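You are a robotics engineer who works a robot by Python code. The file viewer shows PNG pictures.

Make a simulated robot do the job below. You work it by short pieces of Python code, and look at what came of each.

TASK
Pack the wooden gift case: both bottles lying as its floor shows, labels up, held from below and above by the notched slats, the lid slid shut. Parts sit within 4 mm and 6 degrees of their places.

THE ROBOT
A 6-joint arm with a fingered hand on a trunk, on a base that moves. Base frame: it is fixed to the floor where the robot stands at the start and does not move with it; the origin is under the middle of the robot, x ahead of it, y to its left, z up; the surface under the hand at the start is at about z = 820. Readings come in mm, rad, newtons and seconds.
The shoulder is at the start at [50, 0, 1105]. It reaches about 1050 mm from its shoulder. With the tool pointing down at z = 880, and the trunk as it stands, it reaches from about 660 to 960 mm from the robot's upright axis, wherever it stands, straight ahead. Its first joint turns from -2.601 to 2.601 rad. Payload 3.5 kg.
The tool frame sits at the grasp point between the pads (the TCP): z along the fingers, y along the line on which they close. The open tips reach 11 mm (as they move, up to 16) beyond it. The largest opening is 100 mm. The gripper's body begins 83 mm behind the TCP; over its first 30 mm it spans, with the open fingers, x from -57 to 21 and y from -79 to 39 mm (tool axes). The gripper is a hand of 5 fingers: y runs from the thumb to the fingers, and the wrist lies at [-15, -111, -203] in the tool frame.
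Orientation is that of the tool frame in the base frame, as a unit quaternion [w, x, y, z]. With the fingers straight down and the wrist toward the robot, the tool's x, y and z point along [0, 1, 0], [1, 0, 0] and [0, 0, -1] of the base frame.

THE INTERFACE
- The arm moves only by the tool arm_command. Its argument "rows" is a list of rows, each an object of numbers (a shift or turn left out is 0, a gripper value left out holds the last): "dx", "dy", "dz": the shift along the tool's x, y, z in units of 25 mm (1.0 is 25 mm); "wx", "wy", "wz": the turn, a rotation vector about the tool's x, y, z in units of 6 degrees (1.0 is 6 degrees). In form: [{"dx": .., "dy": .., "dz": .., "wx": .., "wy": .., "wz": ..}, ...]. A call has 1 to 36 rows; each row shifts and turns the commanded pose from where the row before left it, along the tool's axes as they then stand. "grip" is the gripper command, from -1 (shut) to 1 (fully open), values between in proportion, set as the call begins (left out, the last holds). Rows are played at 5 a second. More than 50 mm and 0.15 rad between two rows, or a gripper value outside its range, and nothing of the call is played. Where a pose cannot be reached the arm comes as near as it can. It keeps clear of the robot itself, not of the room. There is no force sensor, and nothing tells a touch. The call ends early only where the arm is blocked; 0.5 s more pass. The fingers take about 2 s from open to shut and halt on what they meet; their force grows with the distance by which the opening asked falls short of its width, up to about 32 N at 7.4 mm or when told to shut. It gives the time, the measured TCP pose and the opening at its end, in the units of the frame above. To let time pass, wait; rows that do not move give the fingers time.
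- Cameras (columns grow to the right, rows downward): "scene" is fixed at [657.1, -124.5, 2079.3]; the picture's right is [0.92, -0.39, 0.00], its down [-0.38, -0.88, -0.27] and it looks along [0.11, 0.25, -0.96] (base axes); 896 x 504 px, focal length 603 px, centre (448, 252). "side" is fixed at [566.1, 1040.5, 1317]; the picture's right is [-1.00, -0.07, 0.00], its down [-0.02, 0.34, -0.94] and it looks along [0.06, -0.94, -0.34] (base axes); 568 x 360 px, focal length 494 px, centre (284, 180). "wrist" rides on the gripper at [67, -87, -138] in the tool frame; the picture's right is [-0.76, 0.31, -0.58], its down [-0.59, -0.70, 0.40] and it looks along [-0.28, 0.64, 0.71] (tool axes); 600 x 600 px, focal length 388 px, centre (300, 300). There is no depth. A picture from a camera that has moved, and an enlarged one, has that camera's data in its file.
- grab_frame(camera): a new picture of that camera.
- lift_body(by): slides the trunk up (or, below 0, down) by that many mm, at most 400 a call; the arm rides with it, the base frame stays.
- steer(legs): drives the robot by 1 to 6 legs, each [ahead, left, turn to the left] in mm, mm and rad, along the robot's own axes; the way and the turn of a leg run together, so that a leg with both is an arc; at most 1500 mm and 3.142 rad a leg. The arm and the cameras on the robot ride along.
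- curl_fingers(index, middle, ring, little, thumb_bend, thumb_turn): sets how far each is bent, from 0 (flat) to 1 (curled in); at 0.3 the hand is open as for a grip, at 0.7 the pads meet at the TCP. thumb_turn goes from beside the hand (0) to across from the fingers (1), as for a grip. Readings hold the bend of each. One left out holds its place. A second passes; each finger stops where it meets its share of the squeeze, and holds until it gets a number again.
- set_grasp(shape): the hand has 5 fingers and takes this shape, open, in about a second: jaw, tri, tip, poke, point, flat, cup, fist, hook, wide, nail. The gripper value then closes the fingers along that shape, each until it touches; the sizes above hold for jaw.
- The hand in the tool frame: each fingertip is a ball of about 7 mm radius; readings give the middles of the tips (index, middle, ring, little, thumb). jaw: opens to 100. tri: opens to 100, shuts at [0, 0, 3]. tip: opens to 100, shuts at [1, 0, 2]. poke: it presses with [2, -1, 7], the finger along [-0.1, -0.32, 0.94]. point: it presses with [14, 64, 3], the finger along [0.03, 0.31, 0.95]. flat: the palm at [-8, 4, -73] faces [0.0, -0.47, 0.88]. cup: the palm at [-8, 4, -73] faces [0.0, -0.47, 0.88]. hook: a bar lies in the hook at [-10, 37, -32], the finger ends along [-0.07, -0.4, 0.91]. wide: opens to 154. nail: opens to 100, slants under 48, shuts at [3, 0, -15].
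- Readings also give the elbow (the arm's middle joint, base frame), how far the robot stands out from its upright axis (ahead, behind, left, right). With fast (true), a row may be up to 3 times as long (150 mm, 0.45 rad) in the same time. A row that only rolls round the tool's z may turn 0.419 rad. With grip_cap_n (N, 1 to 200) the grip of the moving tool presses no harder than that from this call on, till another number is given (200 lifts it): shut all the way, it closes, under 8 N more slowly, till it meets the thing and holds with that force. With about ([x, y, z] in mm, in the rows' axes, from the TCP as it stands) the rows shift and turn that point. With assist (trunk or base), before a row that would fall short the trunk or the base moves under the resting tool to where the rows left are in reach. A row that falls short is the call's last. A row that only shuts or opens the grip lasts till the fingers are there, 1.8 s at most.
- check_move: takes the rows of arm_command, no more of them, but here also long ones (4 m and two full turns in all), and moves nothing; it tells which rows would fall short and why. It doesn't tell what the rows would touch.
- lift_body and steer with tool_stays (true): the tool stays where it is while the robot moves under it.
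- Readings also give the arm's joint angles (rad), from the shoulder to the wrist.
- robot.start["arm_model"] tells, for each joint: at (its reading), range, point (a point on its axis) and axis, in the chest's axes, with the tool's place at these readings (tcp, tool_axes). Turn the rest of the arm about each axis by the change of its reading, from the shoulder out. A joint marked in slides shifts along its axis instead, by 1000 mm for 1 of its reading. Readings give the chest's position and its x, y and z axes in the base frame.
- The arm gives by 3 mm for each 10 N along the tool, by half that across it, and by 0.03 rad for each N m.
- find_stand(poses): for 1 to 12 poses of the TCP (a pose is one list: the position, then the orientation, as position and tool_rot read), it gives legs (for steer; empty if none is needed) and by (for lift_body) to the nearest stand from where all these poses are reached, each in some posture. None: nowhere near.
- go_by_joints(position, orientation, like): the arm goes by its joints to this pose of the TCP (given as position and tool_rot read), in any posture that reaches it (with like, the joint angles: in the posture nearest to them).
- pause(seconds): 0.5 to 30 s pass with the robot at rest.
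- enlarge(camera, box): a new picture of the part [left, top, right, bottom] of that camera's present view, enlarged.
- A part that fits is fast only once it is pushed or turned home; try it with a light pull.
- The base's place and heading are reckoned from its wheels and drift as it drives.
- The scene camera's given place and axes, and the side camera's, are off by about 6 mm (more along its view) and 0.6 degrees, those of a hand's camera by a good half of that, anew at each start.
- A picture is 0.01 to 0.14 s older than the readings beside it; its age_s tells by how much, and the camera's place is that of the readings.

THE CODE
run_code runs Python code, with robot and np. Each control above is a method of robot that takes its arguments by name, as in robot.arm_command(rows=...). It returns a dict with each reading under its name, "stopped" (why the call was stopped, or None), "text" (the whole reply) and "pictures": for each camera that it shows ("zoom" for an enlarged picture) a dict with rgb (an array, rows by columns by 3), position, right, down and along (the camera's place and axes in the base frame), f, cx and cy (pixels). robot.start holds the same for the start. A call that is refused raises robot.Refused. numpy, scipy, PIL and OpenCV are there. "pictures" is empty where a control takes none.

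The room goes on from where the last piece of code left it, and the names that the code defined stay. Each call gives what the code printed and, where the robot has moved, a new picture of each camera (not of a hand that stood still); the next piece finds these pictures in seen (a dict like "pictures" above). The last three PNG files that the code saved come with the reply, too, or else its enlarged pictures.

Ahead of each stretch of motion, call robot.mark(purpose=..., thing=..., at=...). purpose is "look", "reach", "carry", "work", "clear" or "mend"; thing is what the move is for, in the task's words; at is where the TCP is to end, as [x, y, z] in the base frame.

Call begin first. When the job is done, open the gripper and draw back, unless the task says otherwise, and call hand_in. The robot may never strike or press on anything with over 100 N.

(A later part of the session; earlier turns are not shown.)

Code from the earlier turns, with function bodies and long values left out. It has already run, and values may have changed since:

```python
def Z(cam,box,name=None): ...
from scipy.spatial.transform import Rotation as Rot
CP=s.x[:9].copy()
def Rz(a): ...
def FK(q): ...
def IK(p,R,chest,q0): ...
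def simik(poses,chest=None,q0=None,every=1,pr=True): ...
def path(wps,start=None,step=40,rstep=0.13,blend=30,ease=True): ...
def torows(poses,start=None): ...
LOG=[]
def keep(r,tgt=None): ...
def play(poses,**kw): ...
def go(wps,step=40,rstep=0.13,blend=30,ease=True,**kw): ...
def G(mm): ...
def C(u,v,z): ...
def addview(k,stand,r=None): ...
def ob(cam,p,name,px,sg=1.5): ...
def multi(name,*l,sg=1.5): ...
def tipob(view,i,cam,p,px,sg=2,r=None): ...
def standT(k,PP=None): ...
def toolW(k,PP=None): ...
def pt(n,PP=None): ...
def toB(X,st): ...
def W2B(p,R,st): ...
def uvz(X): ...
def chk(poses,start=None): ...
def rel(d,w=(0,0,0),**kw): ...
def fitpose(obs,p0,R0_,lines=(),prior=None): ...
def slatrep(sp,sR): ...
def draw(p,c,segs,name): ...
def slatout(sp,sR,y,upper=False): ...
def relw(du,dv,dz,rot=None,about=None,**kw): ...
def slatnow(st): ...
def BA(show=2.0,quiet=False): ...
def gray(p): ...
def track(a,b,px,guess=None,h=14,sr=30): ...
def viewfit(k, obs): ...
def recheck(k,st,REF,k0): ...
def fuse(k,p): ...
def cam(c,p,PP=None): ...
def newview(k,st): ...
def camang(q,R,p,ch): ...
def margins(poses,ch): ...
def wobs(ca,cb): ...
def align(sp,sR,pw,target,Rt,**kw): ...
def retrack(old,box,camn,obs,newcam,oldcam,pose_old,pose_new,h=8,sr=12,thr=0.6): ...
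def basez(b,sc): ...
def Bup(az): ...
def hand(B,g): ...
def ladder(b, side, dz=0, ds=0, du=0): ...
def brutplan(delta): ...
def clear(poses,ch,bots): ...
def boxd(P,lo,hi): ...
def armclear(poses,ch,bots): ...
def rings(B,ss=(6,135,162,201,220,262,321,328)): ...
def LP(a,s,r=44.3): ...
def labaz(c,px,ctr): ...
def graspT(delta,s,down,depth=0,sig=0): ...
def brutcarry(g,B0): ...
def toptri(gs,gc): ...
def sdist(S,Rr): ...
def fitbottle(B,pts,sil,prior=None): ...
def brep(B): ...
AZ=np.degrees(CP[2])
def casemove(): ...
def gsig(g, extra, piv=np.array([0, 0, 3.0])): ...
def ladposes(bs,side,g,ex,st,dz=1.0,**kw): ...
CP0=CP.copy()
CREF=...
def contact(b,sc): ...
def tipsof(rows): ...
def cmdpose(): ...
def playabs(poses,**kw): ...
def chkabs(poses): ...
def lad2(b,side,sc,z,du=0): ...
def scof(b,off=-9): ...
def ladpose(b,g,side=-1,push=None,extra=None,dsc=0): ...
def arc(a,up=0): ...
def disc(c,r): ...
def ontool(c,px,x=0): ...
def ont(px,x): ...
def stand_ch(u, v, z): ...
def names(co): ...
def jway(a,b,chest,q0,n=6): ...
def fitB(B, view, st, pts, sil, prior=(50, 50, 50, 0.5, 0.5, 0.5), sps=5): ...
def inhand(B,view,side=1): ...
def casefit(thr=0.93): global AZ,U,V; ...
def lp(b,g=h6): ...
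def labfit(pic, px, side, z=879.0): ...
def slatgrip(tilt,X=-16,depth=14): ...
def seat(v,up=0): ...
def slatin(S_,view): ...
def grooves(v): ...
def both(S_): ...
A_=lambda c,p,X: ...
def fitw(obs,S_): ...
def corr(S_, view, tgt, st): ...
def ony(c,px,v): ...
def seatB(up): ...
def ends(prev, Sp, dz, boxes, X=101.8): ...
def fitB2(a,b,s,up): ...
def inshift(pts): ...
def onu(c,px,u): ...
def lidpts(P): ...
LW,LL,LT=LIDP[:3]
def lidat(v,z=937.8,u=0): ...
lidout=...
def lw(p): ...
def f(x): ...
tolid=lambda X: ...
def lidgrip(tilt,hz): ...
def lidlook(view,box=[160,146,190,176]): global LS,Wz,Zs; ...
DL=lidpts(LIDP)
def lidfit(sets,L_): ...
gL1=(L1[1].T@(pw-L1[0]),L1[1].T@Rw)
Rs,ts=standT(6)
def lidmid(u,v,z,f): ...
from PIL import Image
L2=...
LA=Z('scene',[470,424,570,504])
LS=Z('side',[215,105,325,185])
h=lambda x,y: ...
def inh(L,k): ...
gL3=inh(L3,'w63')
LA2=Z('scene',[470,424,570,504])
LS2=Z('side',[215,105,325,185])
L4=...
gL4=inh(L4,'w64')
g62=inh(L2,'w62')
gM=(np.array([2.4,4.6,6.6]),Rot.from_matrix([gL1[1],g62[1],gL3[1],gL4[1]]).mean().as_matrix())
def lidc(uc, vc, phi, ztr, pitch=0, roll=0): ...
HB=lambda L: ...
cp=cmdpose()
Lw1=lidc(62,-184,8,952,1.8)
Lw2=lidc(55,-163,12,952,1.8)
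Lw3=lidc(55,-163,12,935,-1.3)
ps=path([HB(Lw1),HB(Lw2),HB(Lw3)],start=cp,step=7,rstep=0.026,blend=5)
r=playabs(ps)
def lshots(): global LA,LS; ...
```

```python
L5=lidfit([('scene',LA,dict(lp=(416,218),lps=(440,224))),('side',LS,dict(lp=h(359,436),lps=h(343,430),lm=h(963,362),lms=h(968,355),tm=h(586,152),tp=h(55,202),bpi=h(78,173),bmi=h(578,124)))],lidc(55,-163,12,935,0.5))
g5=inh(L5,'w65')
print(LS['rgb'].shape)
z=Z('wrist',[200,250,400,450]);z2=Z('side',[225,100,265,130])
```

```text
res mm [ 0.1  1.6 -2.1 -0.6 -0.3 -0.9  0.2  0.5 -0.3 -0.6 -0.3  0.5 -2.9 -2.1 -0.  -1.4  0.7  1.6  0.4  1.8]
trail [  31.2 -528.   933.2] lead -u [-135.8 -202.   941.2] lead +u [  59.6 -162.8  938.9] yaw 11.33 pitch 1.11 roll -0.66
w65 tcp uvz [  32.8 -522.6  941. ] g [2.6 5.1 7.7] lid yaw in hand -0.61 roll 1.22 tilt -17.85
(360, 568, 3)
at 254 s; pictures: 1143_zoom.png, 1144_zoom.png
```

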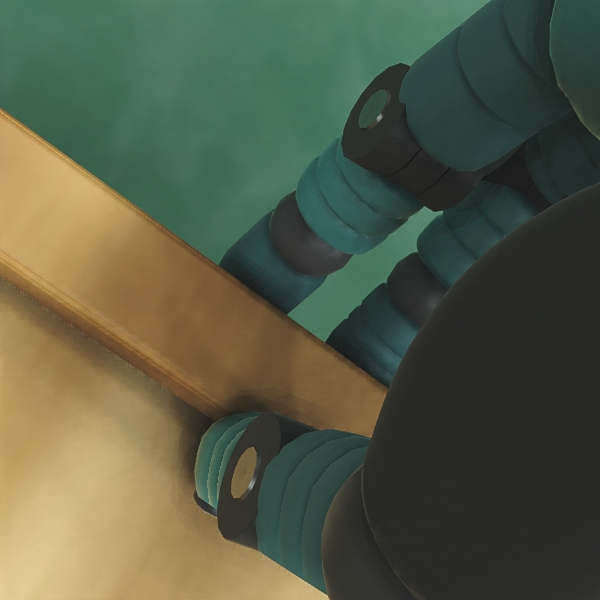

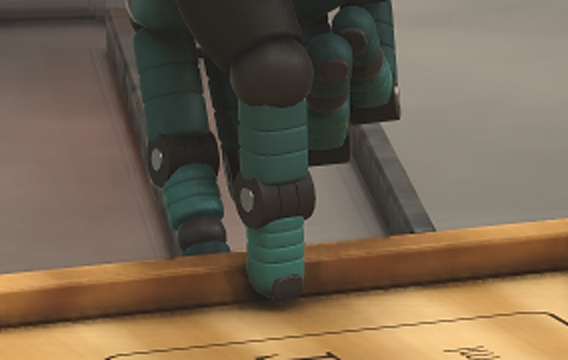

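```python
def handfor(uc,vc,phi,ztr,pitch,twist):
    # hand placed for the lid pose (uc,vc,phi), but turned on by twist about the vertical and pitched for a light preload
    L=lidc(uc,vc,phi,ztr,0);pw,_=hand(L,gM);_,Rw=hand(lidc(uc,vc,phi+twist,ztr,pitch),gM);return W2B(pw,Rw,6)
cp=cmdpose()
T=handfor(99.5,-172.5,7.5,937,-1.2,-4)
ps=path([T],start=cp,step=4,rstep=0.02,blend=0);print(len(ps),cp[0],T[0])
assert chkabs(ps)
robot.mark(purpose='work',thing='lid',at=[float(x) for x in T[0]])
r=playabs(ps)
newview('w66',6)
print([r['fingertips'][i] for i in (0,1,4)])
lshots()
```

```text
9 [ 820.  -583.8  941.6] [ 837.3 -586.1  943.6]
check: every row is in reach
fingertips at the last pose, as now bent (base frame): [[848.0, -596.0, 935.0], [826.0, -600.0, 936.0], [815.0, -592.0, 1001.0], [808.0, -600.0, 1008.0], [832.0, -573.0, 945.0]]
t=256.5 pos [ 837.8 -585.8  942.7] gap 10.5 stopped None err [ 0.5  0.3 -0.9] roterr(deg) [0.06, 0.2, 0.35]
  q [0.086, 1.689, 0.0, 0.113, -0.288, -1.56, 1.157] chest [173.0, -509.1, 1100.4]
[[2.1, 13.2, 2.8], [-10.3, 14.1, 2.5], [-2.1, -14.1, 3.2]]
at 256 s; pictures: scene, wrist, side, la.png, ls.png
```

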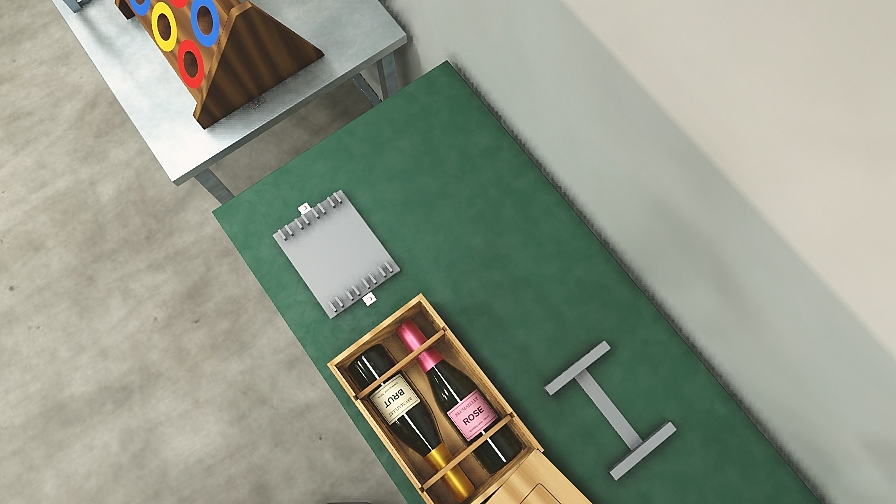

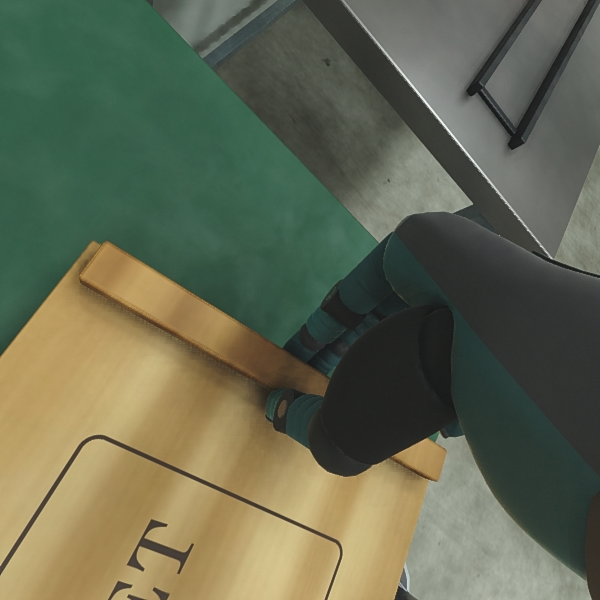

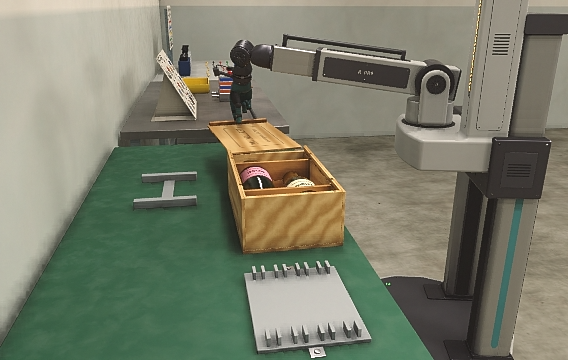

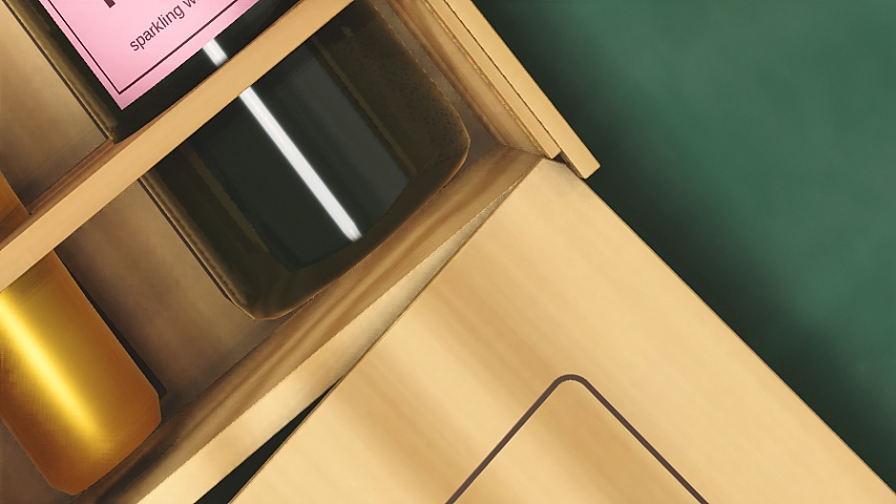

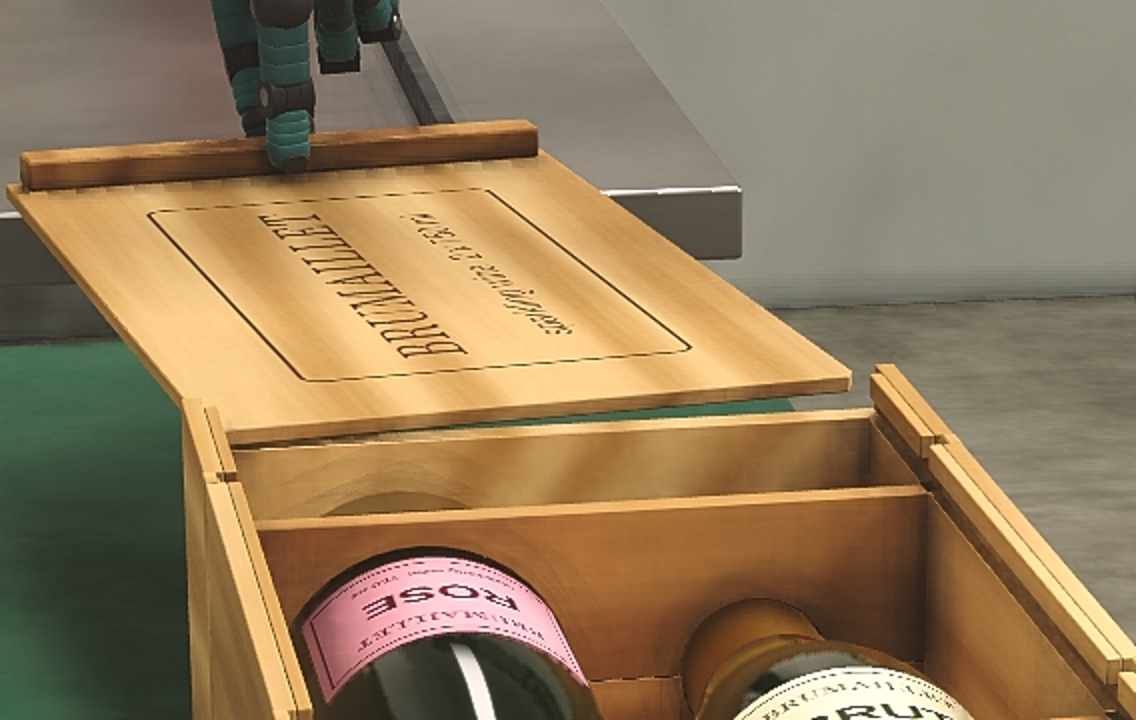

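```python
casefit()
L6=lidfit([('scene',LA,dict(lp=(541,158),lps=(566,165))),('side',LS,dict(lm=h(848,378),lms=h(851,371),tm=h(543,152),tp=h(6,186),bpi=h(26,158),bmi=h(537,126)))],lidc(99.5,-172.5,7.5,937,0.3))
g6=inh(L6,'w66')
draw(LA,cam('scene',LA),lidout(L6),'a.png');draw(LS,cam('side',LS),lidout(L6),'b.png')
z=Z('scene',[520,436,556,464]);Image.fromarray(z['rgb']).save('c.png')
```

```text
case shift u,v -0.4 4.3 turn 0.23 deg, n=5 res 0.09
res mm [ 1.6  0.7 -1.  -1.5 -0.5 -0.6  0.5  0.5 -1.1 -1.7 -0.1 -1.3  0.7  1.7  0.2  1.5]
trail [  45.6 -535.   935. ] lead -u [ -98.6 -198.2  938.9] lead +u [  99.  -172.5  939.9] yaw 7.40 pitch 0.72 roll 0.28
w66 tcp uvz [  47.3 -530.6  942.9] g [2.3 4.3 7.8] lid yaw in hand 3.83 roll 0.05 tilt -18.18
at 256 s; pictures: a.png, b.png, c.png
```

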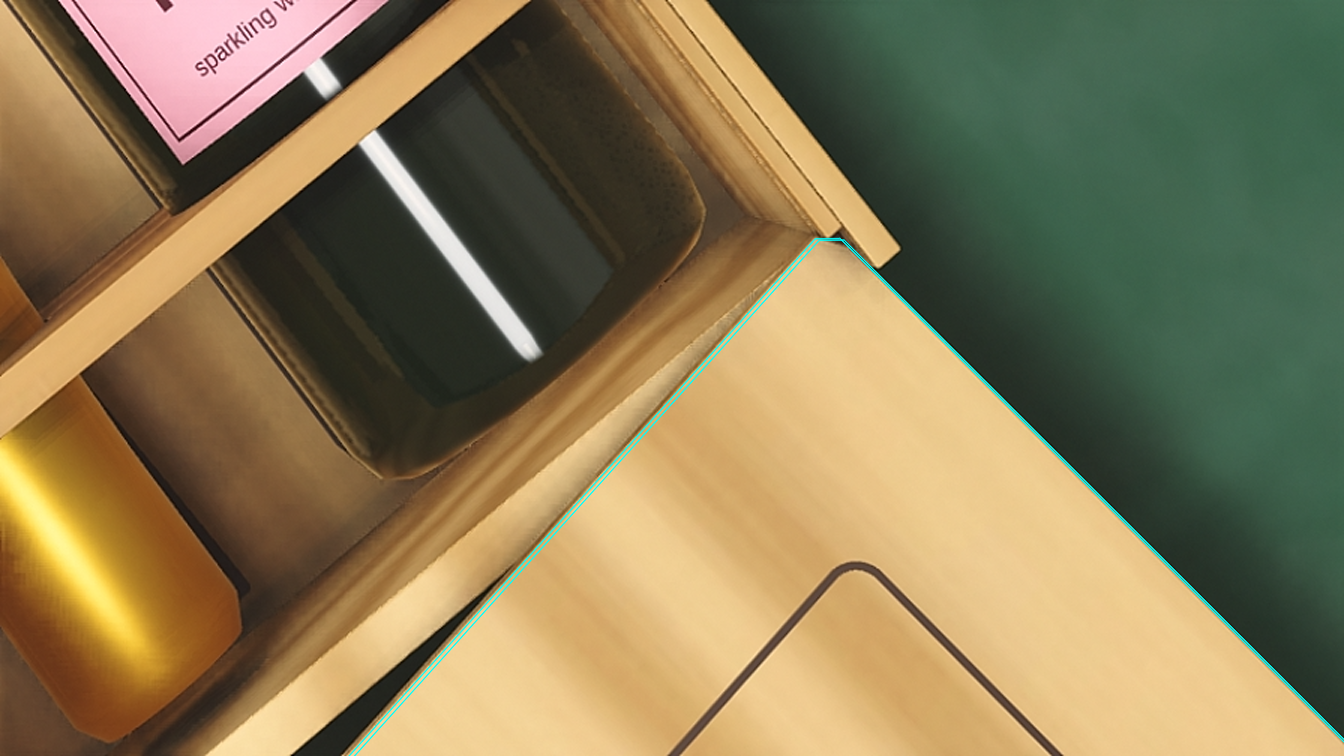

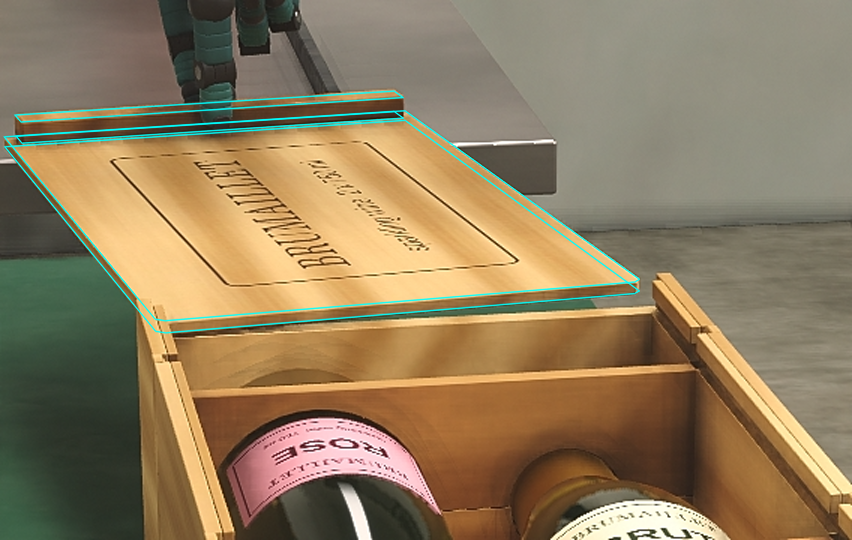

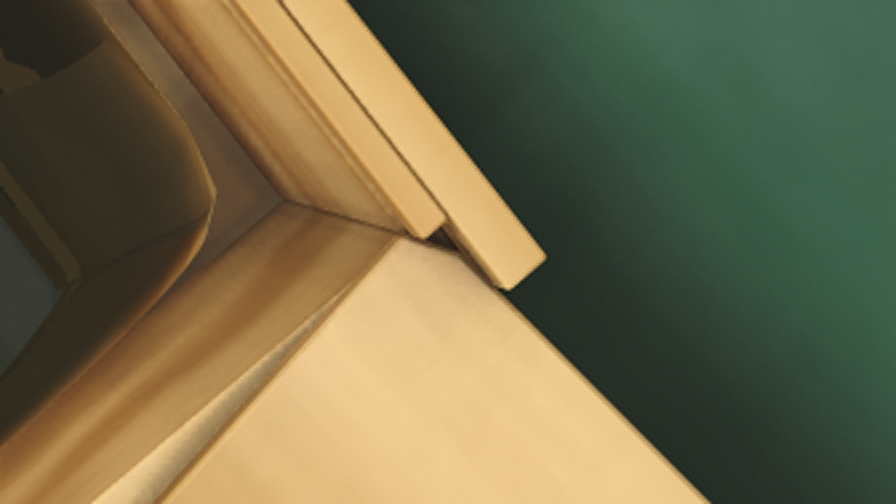

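```python
gM=(np.array([2.3,4.5,7.4]),gM[1])
def handfor(uc,vc,phi,ztr,pitch,twist,roll=0):
    L=lidc(uc,vc,phi,ztr,0);pw,_=hand(L,gM);_,Rw=hand(lidc(uc,vc,phi+twist,ztr,pitch,roll),gM);return W2B(pw,Rw,6)
cp=cmdpose()
W=[handfor(99.8,-174,5,936.5,-1.2,-3.6,-1),handfor(100.2,-174.5,2.5,937,-1.2,-3.3,-1.2),handfor(100.4,-174.5,0,937.5,-1.2,-2,-0.6)]
ps=path(W,start=cp,step=5,rstep=0.02,blend=3);print(len(ps),cp[0],[w[0] for w in W])
assert chkabs(ps)
robot.mark(purpose='work',thing='lid',at=[float(x) for x in W[-1][0]])
r=playabs(ps)
newview('w67',6)
print([r['fingertips'][i] for i in (0,1,4)])
lshots();casefit()
```

```text
11 [ 837.4 -586.   943.3] [array([ 823.8, -588.6,  943.9]), array([ 808.5, -589.7,  944.4]), array([ 793. , -589.8,  944.9])]
check: every row is in reach
fingertips at the last pose, as now bent (base frame): [[797.0, -600.0, 937.0], [785.0, -604.0, 937.0], [770.0, -593.0, 1003.0], [763.0, -601.0, 1010.0], [788.0, -576.0, 946.0]]
t=259.2 pos [ 792.8 -590.1  945.5] gap 10.4 stopped None err [-0.2 -0.3  0.6] roterr(deg) [-0.04, -0.08, 0.17]
  q [0.091, 1.702, 0.0, 0.073, -0.304, -1.604, 1.239] chest [173.0, -509.1, 1100.5]
[[9.4, 11.9, 2.7], [-10.7, 12.6, 3.1], [-1.9, -15.3, 2.8]]
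case shift u,v 0.2 4.4 turn 0.36 deg, n=5 res 0.13
at 259 s; pictures: scene, wrist, side, la.png, ls.png
```

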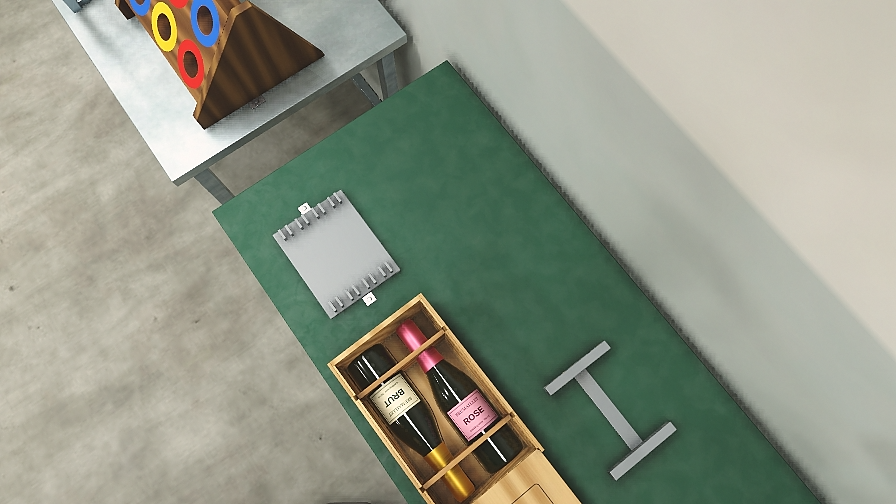

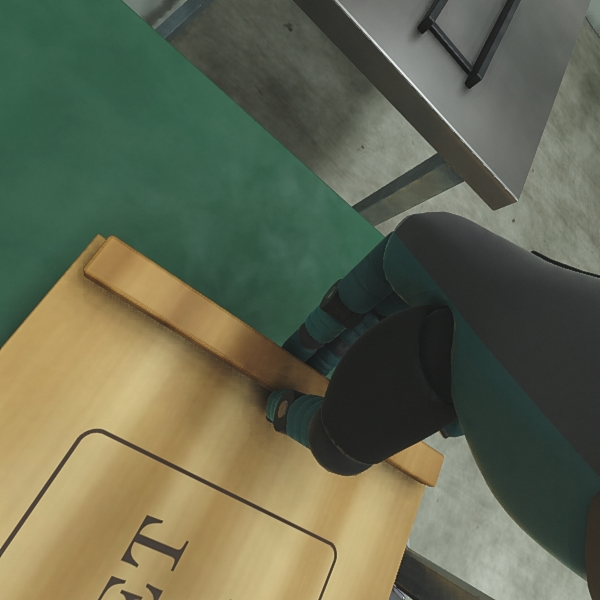

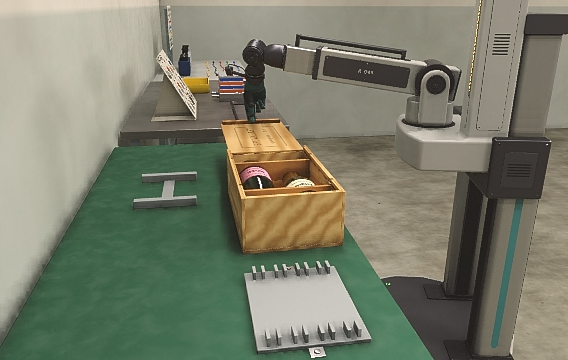

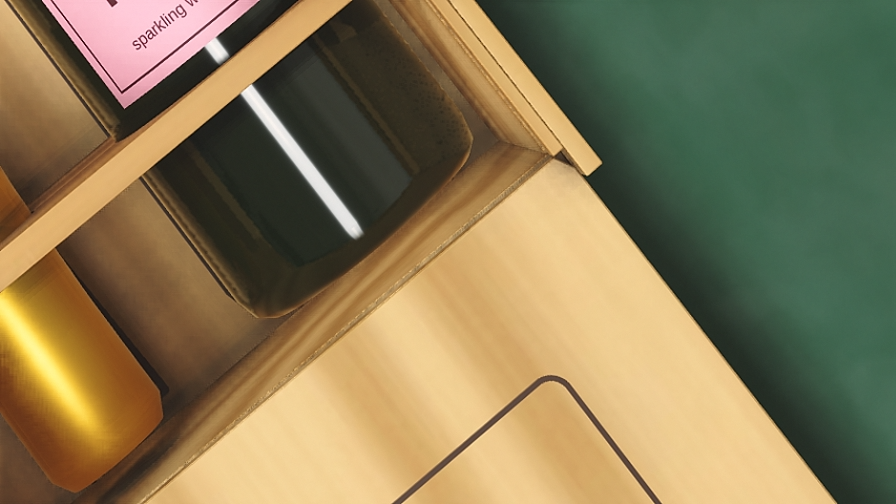

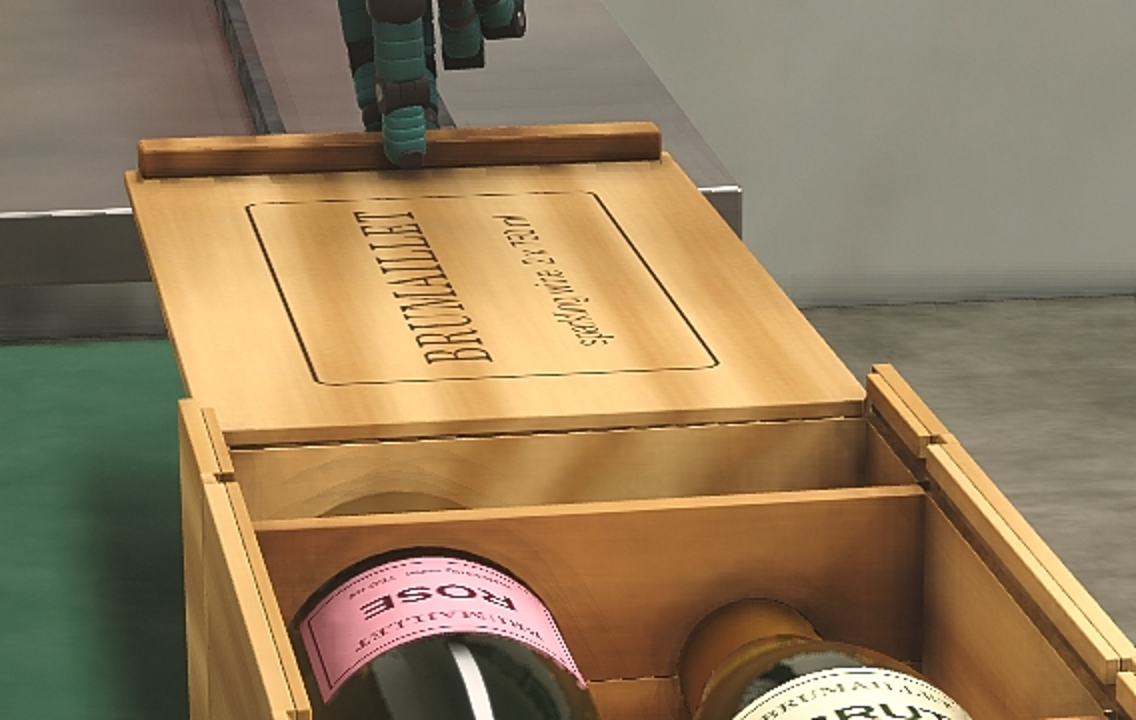

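```python
L7=lidfit([('scene',LA,dict(lp=(553,157),lps=(575,167))),('side',LS,dict(lm=h(862,400),tm=h(668,154),tp=h(125,171),bpi=h(143,146),bmi=h(659,127)))],lidc(100.4,-174.5,0,937.5,0.1))
g7=inh(L7,'w67')
z=Z('side',[292,142,316,162]);Image.fromarray(z['rgb']).resize((1136,720),Image.BICUBIC).save('a.png')
z=Z('side',[222,145,246,165]);Image.fromarray(z['rgb']).resize((1136,720),Image.BICUBIC).save('b.png')
z=Z('scene',[520,436,556,464]);Image.fromarray(z['rgb']).save('c.png')
```

```text
res mm [ 0.9  1.4 -0.7 -1.   0.  -0.  -0.  -1.2 -0.2 -0.9 -0.3  1.4  0.7  2.4]
trail [  -1.3 -527.   937. ] lead -u [ -99.2 -174.   938. ] lead +u [ 100.1 -174.9  939.4] yaw -0.28 pitch 0.28 roll 0.39
w67 tcp uvz [   1.6 -523.5  945.1] g [2.9 3.6 8. ] lid yaw in hand 1.97 roll -0.52 tilt -18.54
at 259 s; pictures: a.png, b.png, c.png
```

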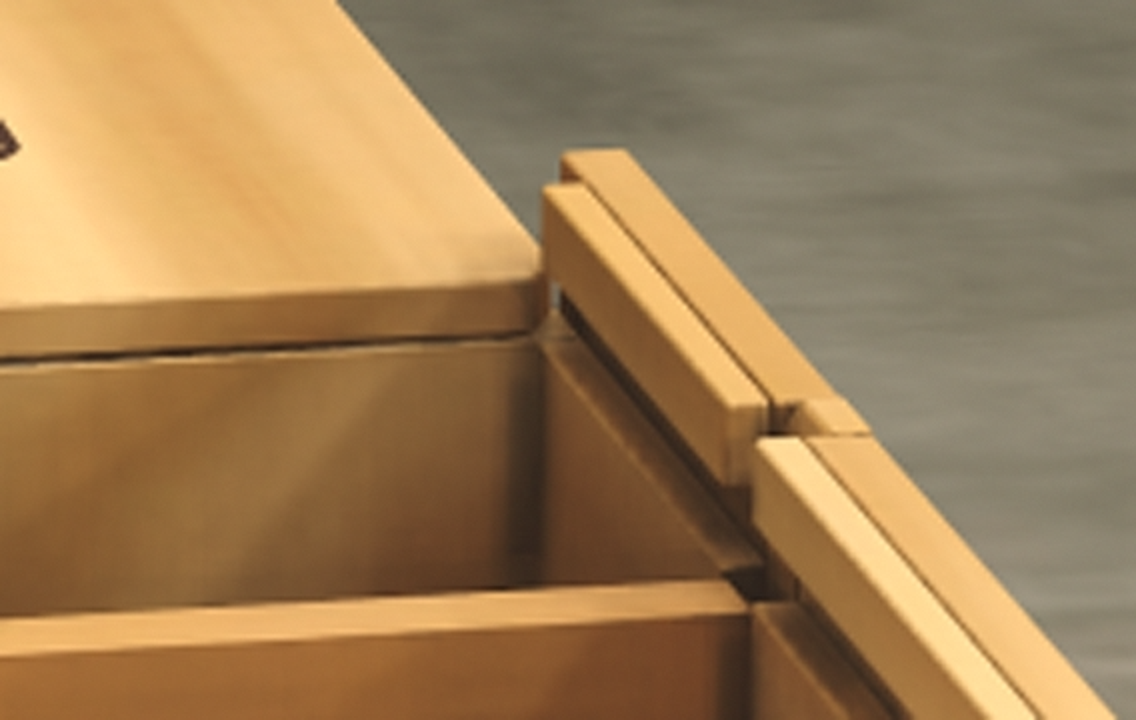

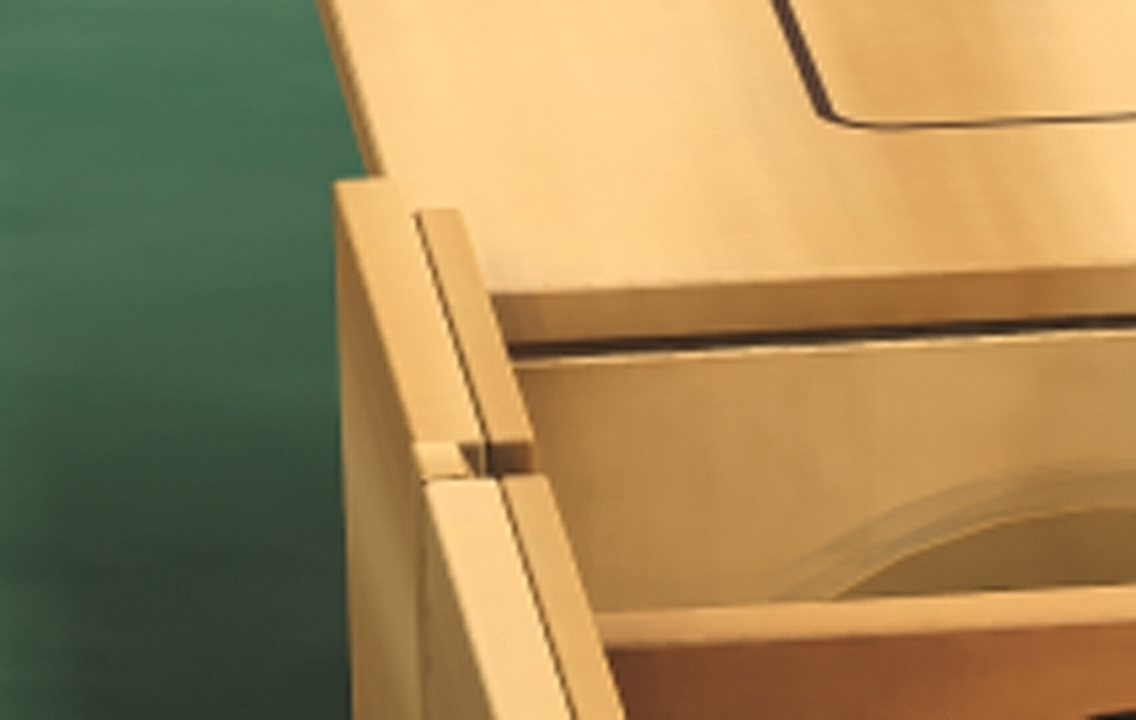

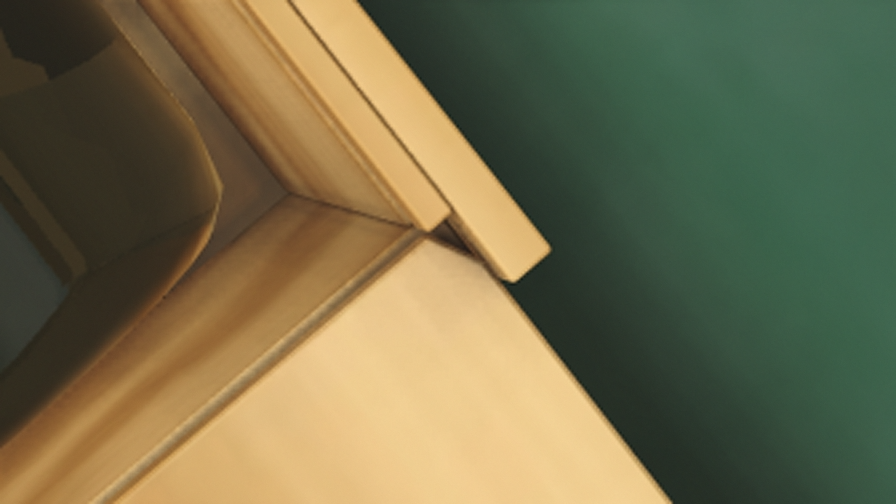

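```python
gM=(np.array([2.6,4.0,7.7]),gM[1])
cp=cmdpose()
W=[handfor(99.9,-172.5,0,937.6,-1.7,-1.2,-0.8),handfor(99.7,-160,0,937.6,-1.5,0,-0.4),handfor(99.66,-138,0,937.6,-0.5,0,-0.3)]
ps=[W[0]]+path(W[1:],start=W[0],step=6,rstep=0.02,blend=3);print(len(ps),cp[0],[w[0] for w in W])
assert chkabs(ps)
robot.mark(purpose='work',thing='lid',at=[float(x) for x in W[-1][0]])
r=playabs(ps)
newview('w68',6)
print([r['fingertips'][i] for i in (0,1,4)])
lshots();casefit()
```

```text
9 [ 793.1 -589.7  944.9] [array([ 794.1, -587.9,  945.3]), array([ 790.7, -575.8,  945.3]), array([ 784.9, -554.6,  945.3])]
check: every row is in reach
fingertips at the last pose, as now bent (base frame): [[797.0, -562.0, 938.0], [777.0, -568.0, 938.0], [762.0, -560.0, 1003.0], [755.0, -568.0, 1010.0], [779.0, -540.0, 947.0]]
t=261.5 pos [ 786.  -559.4  945.6] gap 11.2 stopped None err [ 1.1 -4.8  0.3] roterr(deg) [-0.51, -0.05, 0.11]
  q [0.038, 1.707, 0.0, 0.063, -0.298, -1.611, 1.253] chest [172.0, -510.5, 1099.1]
[[6.5, 16.0, 4.0], [-12.7, 15.8, 3.6], [-3.0, -11.6, 2.0]]
case shift u,v -0.4 22.3 turn 0.66 deg, n=2 res 1.09
at 261 s; pictures: scene, wrist, side, la.png, ls.png
```

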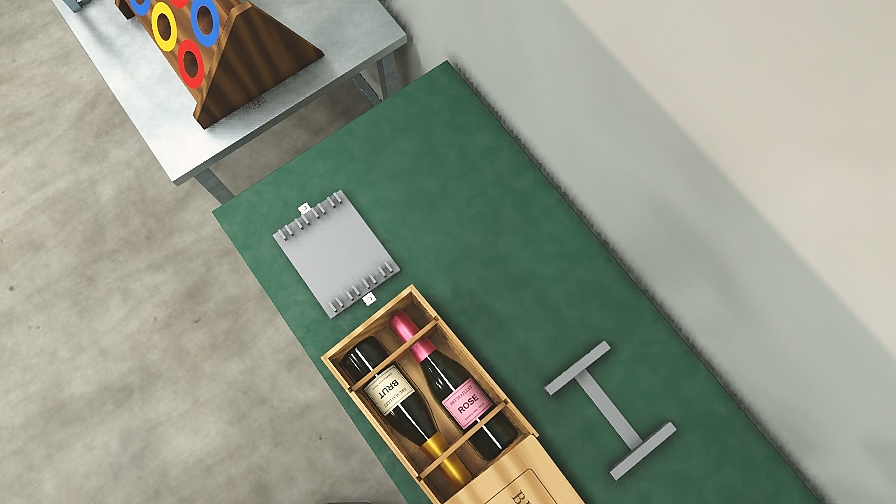

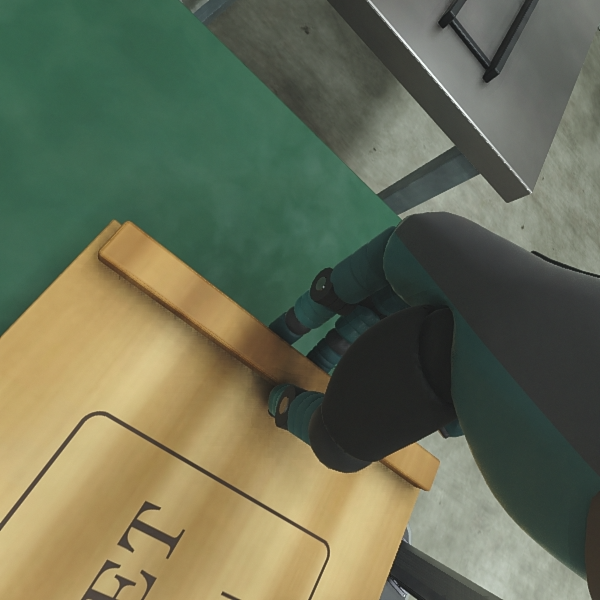

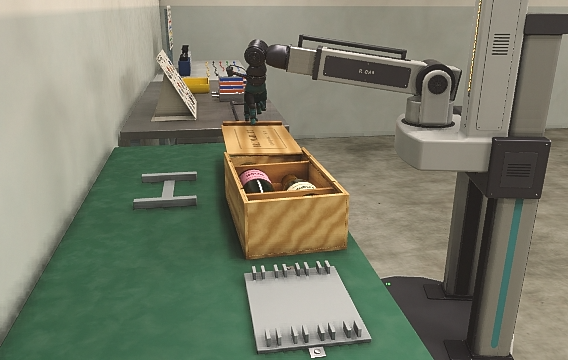

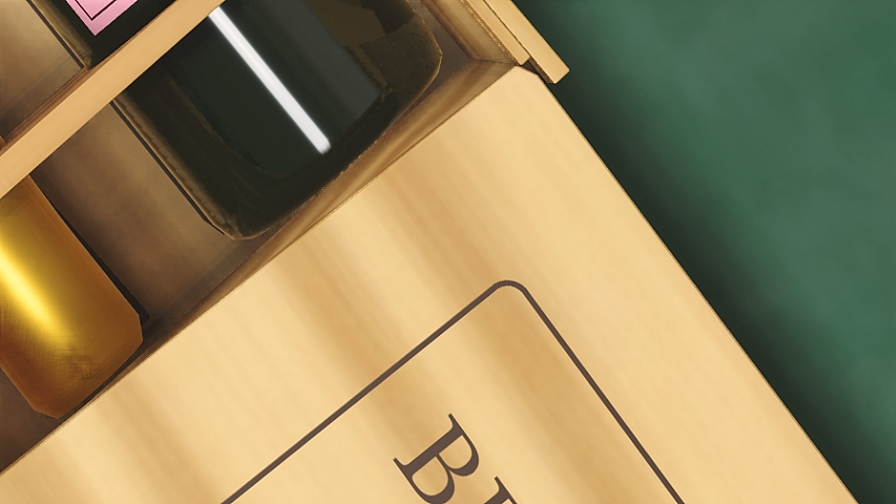

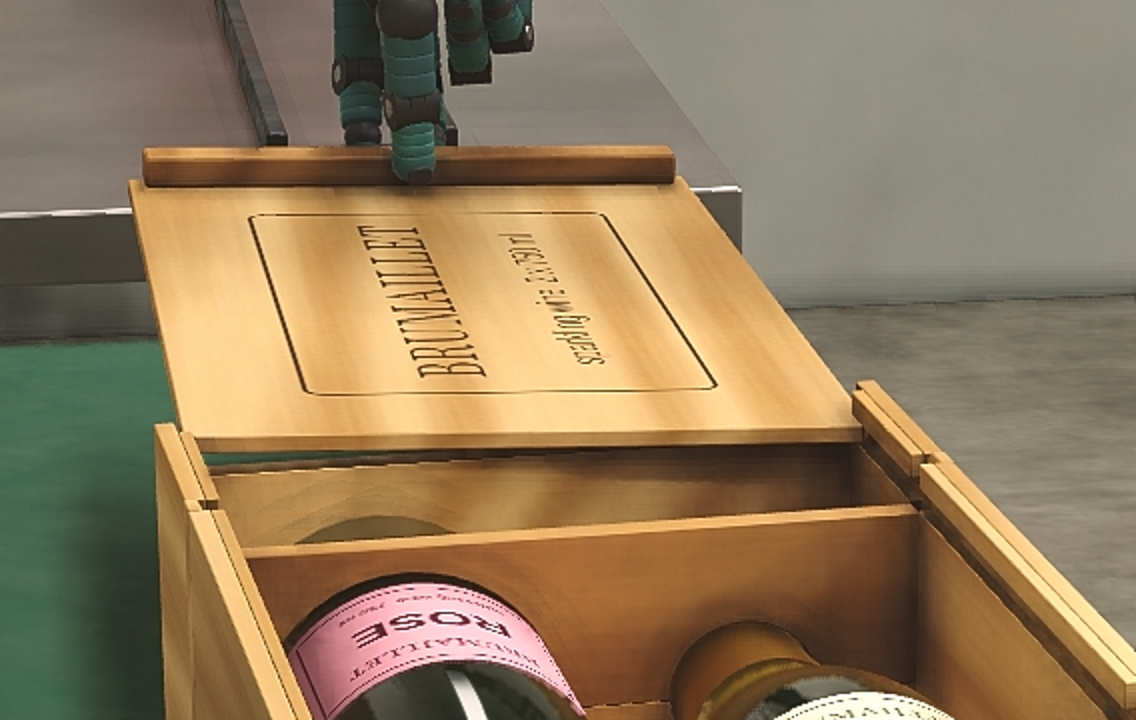

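```python
print(CP,CP0)
for ref,box,px in CREF: print(box,px)
for x in LOG[-110:]:
    f=x['fingertips'];print(x['time'],x.get('shape'),x['finger_gap'],[f[i][:2] for i in (0,1,4)])
za=Z('scene',[300,270,460,400]);zb=Z('scene',[420,400,580,504])
```

```text
[648.3 -70.4   0.3 109.6 182.1 946.9 100.    5.2 821.3] [654.4 -91.9   0.3 109.6 182.1 946.9 100.    5.2 821.3]
[395, 288, 480, 372] (361, 44)
[320, 340, 404, 424] (252, 153)
[470, 385, 570, 480] (580, 359)
[395, 288, 480, 372] (516, 245)
[470, 385, 570, 480] (428, 163)
12.2 tri 0.0 [[8.0, 3.9], [-11.2, -6.2], [-1.7, 8.7]]
17.8 tip 98.4 [[1.1, 54.5], [-9.0, -13.5], [-0.7, -52.0]]
22.5 tip 51.4 [[0.3, 29.7], [-8.8, -11.5], [-0.1, -31.5]]
23.6 tip 51.4 [[0.3, 29.7], [-8.8, -11.5], [-0.1, -31.5]]
26.7 tip 31.6 [[0.4, 34.9], [-8.4, -12.6], [-0.7, -8.8]]
27.6 tip 30.4 [[0.7, 34.0], [-9.3, -16.3], [-0.7, -8.8]]
32.3 tip 29.1 [[0.6, 34.0], [-8.2, -15.2], [0.3, -8.9]]
33.0 tip 29.1 [[0.6, 34.0], [-8.2, -15.2], [0.3, -8.9]]
33.5 tip 29.1 [[0.6, 34.0], [-8.2, -15.2], [0.3, -8.9]]
34.6 tip 29.1 [[0.6, 34.0], [-8.2, -15.2], [0.3, -8.9]]
36.1 tip 29.1 [[0.6, 34.0], [-8.2, -15.2], [0.3, -8.9]]
38.1 tip 29.1 [[0.6, 34.0], [-8.2, -15.2], [0.3, -8.9]]
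39.8 tip 75.7 [[0.0, 44.8], [-7.2, -11.1], [0.8, -38.8]]
41.3 tip 63.4 [[-0.4, 38.1], [-7.2, -11.1], [0.8, -38.8]]
45.5 tip 63.4 [[-0.4, 38.1], [-7.2, -11.1], [0.8, -38.8]]
49.7 tip 56.6 [[-0.4, 34.0], [-8.7, -10.6], [-0.1, -32.9]]
50.9 tip 56.6 [[-0.4, 34.0], [-8.7, -10.6], [-0.1, -32.9]]
51.6 tip 53.4 [[0.9, 31.2], [-8.7, -10.6], [0.2, -29.9]]
53.3 tip 50.4 [[-0.1, 30.7], [-9.4, -12.9], [-0.4, -26.1]]
55.6 tip 30.6 [[0.0, 30.1], [-8.3, -15.6], [-0.4, -13.4]]
57.2 tip 35.8 [[0.0, 30.1], [-8.6, -15.1], [0.3, -11.4]]
63.5 tip 29.8 [[0.5, 28.2], [-8.6, -15.1], [0.2, -12.8]]
64.3 tip 29.8 [[0.5, 28.2], [-8.6, -15.1], [0.2, -12.8]]
64.8 tip 29.8 [[0.5, 28.2], [-8.6, -15.1], [0.2, -12.8]]
65.8 tip 29.8 [[0.5, 28.2], [-8.6, -15.1], [0.2, -12.8]]
67.5 tip 29.5 [[0.6, 28.0], [-8.6, -15.1], [0.6, -13.7]]
70.0 tip 29.5 [[-0.4, 28.9], [-8.6, -15.1], [0.4, -13.2]]
71.9 tip 52.8 [[-0.5, 35.1], [-8.6, -12.6], [0.0, -34.1]]
73.5 tip 51.7 [[-1.0, 33.7], [-8.6, -12.6], [0.0, -34.1]]
76.9 tip 51.7 [[-1.0, 33.7], [-8.6, -12.6], [0.0, -34.1]]
83.5 tip 51.7 [[-1.0, 33.7], [-8.6, -12.6], [0.0, -34.1]]
84.4 tri 97.6 [[8.3, 54.5], [-9.6, 54.2], [0.2, -56.9]]
90.0 tri 82.3 [[7.4, 48.0], [-9.1, 48.1], [0.5, -49.9]]
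91.4 tri 82.3 [[7.4, 48.0], [-9.1, 48.1], [0.5, -49.9]]
93.3 tri 33.5 [[8.1, 25.2], [-9.1, 23.1], [-1.2, -28.1]]
94.0 tri 30.3 [[8.9, 23.6], [-12.3, 21.8], [-1.5, -29.3]]
96.1 tri 27.1 [[6.3, 17.9], [-6.1, 15.6], [1.3, -27.0]]
97.1 tri 24.1 [[2.6, 15.4], [-6.0, 12.5], [3.6, -27.5]]
98.8 tri 23.4 [[6.6, 15.5], [-7.5, 12.0], [2.4, -27.0]]
100.5 tri 61.7 [[9.7, 37.6], [-8.8, 37.1], [0.0, -38.3]]
101.0 tri 61.4 [[9.7, 37.6], [-8.8, 37.1], [0.0, -38.3]]
102.9 tri 65.2 [[9.5, 40.4], [-8.4, 39.8], [0.2, -41.4]]
105.0 tri 32.2 [[7.4, 24.8], [-8.0, 25.3], [-0.5, -25.6]]
106.8 tri 30.5 [[7.4, 24.8], [-10.7, 24.2], [3.0, -26.0]]
107.8 tri 30.5 [[9.2, 24.4], [-9.1, 23.7], [1.6, -25.9]]
115.9 tri 30.9 [[7.9, 23.8], [-9.1, 24.8], [-0.2, -26.2]]
118.0 tri 30.3 [[9.8, 24.2], [-9.1, 24.8], [3.3, -26.2]]
121.5 tri 29.7 [[9.4, 25.5], [-10.3, 23.7], [-0.9, -25.3]]
124.3 tri 30.0 [[7.8, 24.5], [-10.1, 23.9], [2.1, -25.6]]
127.5 tri 30.1 [[7.2, 25.3], [-11.1, 24.2], [-1.9, -25.6]]
130.4 tri 29.2 [[9.0, 24.8], [-7.9, 23.9], [3.3, -25.3]]
132.2 tri 29.1 [[9.0, 24.8], [-9.2, 24.3], [3.3, -25.3]]
135.9 tri 29.2 [[8.1, 24.5], [-10.3, 24.9], [-1.4, -24.9]]
139.4 tri 30.4 [[8.9, 25.2], [-12.2, 24.6], [-2.7, -23.9]]
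141.6 tri 30.5 [[8.9, 25.2], [-11.0, 25.0], [-1.2, -24.6]]
144.4 tri 44.1 [[8.8, 29.1], [-8.9, 29.5], [0.0, -29.7]]
147.6 tri 44.1 [[8.8, 29.1], [-8.9, 29.5], [0.0, -29.7]]
149.6 tri 44.1 [[8.8, 29.1], [-8.9, 29.5], [0.0, -29.7]]
153.7 tri 95.2 [[10.0, 52.4], [-8.0, 54.0], [0.2, -54.6]]
155.3 tri 95.2 [[10.0, 52.4], [-8.0, 54.0], [0.2, -54.6]]
158.2 tri 36.3 [[9.1, 24.5], [-8.7, 24.1], [-0.4, -27.1]]
161.3 tri 28.1 [[8.8, 22.0], [-8.9, 23.5], [-1.7, -27.0]]
162.9 tri 28.4 [[8.8, 22.0], [-8.9, 23.5], [0.0, -26.6]]
164.6 tri 27.5 [[8.3, 22.4], [-8.8, 22.9], [-3.5, -27.4]]
168.7 tri 27.9 [[8.3, 22.4], [-12.3, 23.1], [-3.5, -27.4]]
171.7 tri 28.0 [[6.1, 21.7], [-8.4, 23.1], [-2.3, -26.4]]
174.0 tri 28.2 [[5.1, 21.0], [-9.7, 22.7], [-3.1, -27.3]]
177.6 tri 27.9 [[9.9, 21.8], [-6.8, 21.6], [0.8, -27.7]]
179.7 tri 28.9 [[9.3, 22.2], [-7.3, 22.4], [0.3, -27.6]]
182.5 tri 29.2 [[9.6, 22.1], [-7.3, 22.4], [1.3, -28.1]]
184.1 tri 27.0 [[9.6, 22.1], [-7.3, 22.4], [1.3, -28.1]]
187.2 tri 45.2 [[9.6, 29.0], [-9.2, 29.3], [0.2, -30.8]]
189.5 tri 24.9 [[9.5, 20.1], [-8.6, 20.3], [0.6, -20.2]]
190.8 tri 24.9 [[9.5, 20.1], [-8.6, 20.3], [0.6, -20.2]]
192.1 tri 6.3 [[9.1, 8.0], [-8.5, 9.0], [0.2, -15.1]]
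193.4 tri 4.8 [[8.0, 6.7], [-8.9, 7.7], [0.2, -11.4]]
197.5 tri 4.7 [[8.0, 6.7], [-8.9, 7.7], [0.2, -11.4]]
199.5 tri 4.7 [[8.0, 6.7], [-8.9, 7.7], [0.2, -11.4]]
201.6 tri 4.6 [[8.0, 6.7], [-8.9, 7.5], [-1.7, -12.7]]
203.3 tri 4.6 [[8.0, 6.7], [-8.9, 7.5], [-0.6, -12.8]]
205.0 tri 4.2 [[8.0, 6.7], [-8.9, 7.5], [-1.4, -12.5]]
206.7 tri 4.2 [[8.0, 6.7], [-8.0, 6.8], [0.6, -11.1]]
208.4 tri 2.9 [[9.4, 7.5], [-8.0, 6.8], [0.6, -11.1]]
211.3 tri 20.9 [[8.7, 17.9], [-8.4, 17.6], [0.0, -19.4]]
214.8 tri 24.3 [[8.2, 20.0], [-8.5, 20.5], [-0.3, -21.0]]
216.2 tri 24.3 [[8.2, 20.0], [-8.5, 20.5], [-0.3, -21.0]]
218.1 tri 8.0 [[8.5, 9.2], [-8.1, 8.3], [-0.3, -10.0]]
219.6 tri 7.9 [[8.5, 9.2], [-8.1, 8.3], [-0.5, -10.1]]
223.8 tri 7.9 [[8.5, 9.2], [-8.1, 8.3], [-0.5, -10.1]]
224.5 tri 7.9 [[8.5, 9.2], [-8.1, 8.3], [-0.5, -10.1]]
225.5 tri 7.9 [[8.5, 9.2], [-8.1, 8.3], [-0.5, -10.1]]
227.1 tri 7.9 [[8.5, 9.2], [-8.1, 8.3], [-0.5, -10.1]]
228.3 tri 8.0 [[8.5, 9.2], [-8.1, 8.3], [-0.5, -10.1]]
230.2 tri 8.0 [[8.5, 9.2], [-8.1, 8.3], [-0.5, -10.1]]
231.9 tri 24.9 [[7.6, 19.5], [-8.4, 18.4], [0.3, -20.1]]
234.0 tri 24.8 [[7.6, 19.5], [-8.4, 18.4], [0.3, -20.1]]
236.2 tri 31.4 [[8.4, 22.8], [-8.2, 22.4], [0.7, -24.0]]
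237.5 tri 31.4 [[8.4, 22.8], [-8.2, 22.4], [0.7, -24.0]]
238.0 tri 31.4 [[8.4, 22.8], [-8.2, 22.4], [0.7, -24.0]]
239.1 tri 19.0 [[8.5, 16.1], [-8.1, 18.2], [0.2, -18.9]]
240.6 tri 12.3 [[6.2, 14.9], [-9.3, 13.0], [-0.1, -13.6]]
241.9 tri 11.5 [[6.3, 12.7], [-4.7, 12.9], [0.0, -14.9]]
243.4 tri 10.9 [[11.3, 11.9], [-6.6, 13.6], [-1.0, -15.5]]
248.3 tri 10.1 [[7.0, 13.8], [-8.0, 13.6], [-1.5, -13.9]]
250.8 tri 10.5 [[9.6, 12.8], [-6.3, 14.2], [-2.1, -14.0]]
251.3 tri 10.5 [[9.9, 14.8], [-9.8, 14.0], [0.9, -14.0]]
254.2 tri 11.5 [[6.8, 15.5], [-14.9, 11.4], [-0.9, -13.9]]
256.5 tri 10.5 [[2.1, 13.2], [-10.3, 14.1], [-2.1, -14.1]]
259.2 tri 10.4 [[9.4, 11.9], [-10.7, 12.6], [-1.9, -15.3]]
261.5 tri 11.2 [[6.5, 16.0], [-12.7, 15.8], [-3.0, -11.6]]
at 261 s; pictures: 1203_zoom.png, 1204_zoom.png
```

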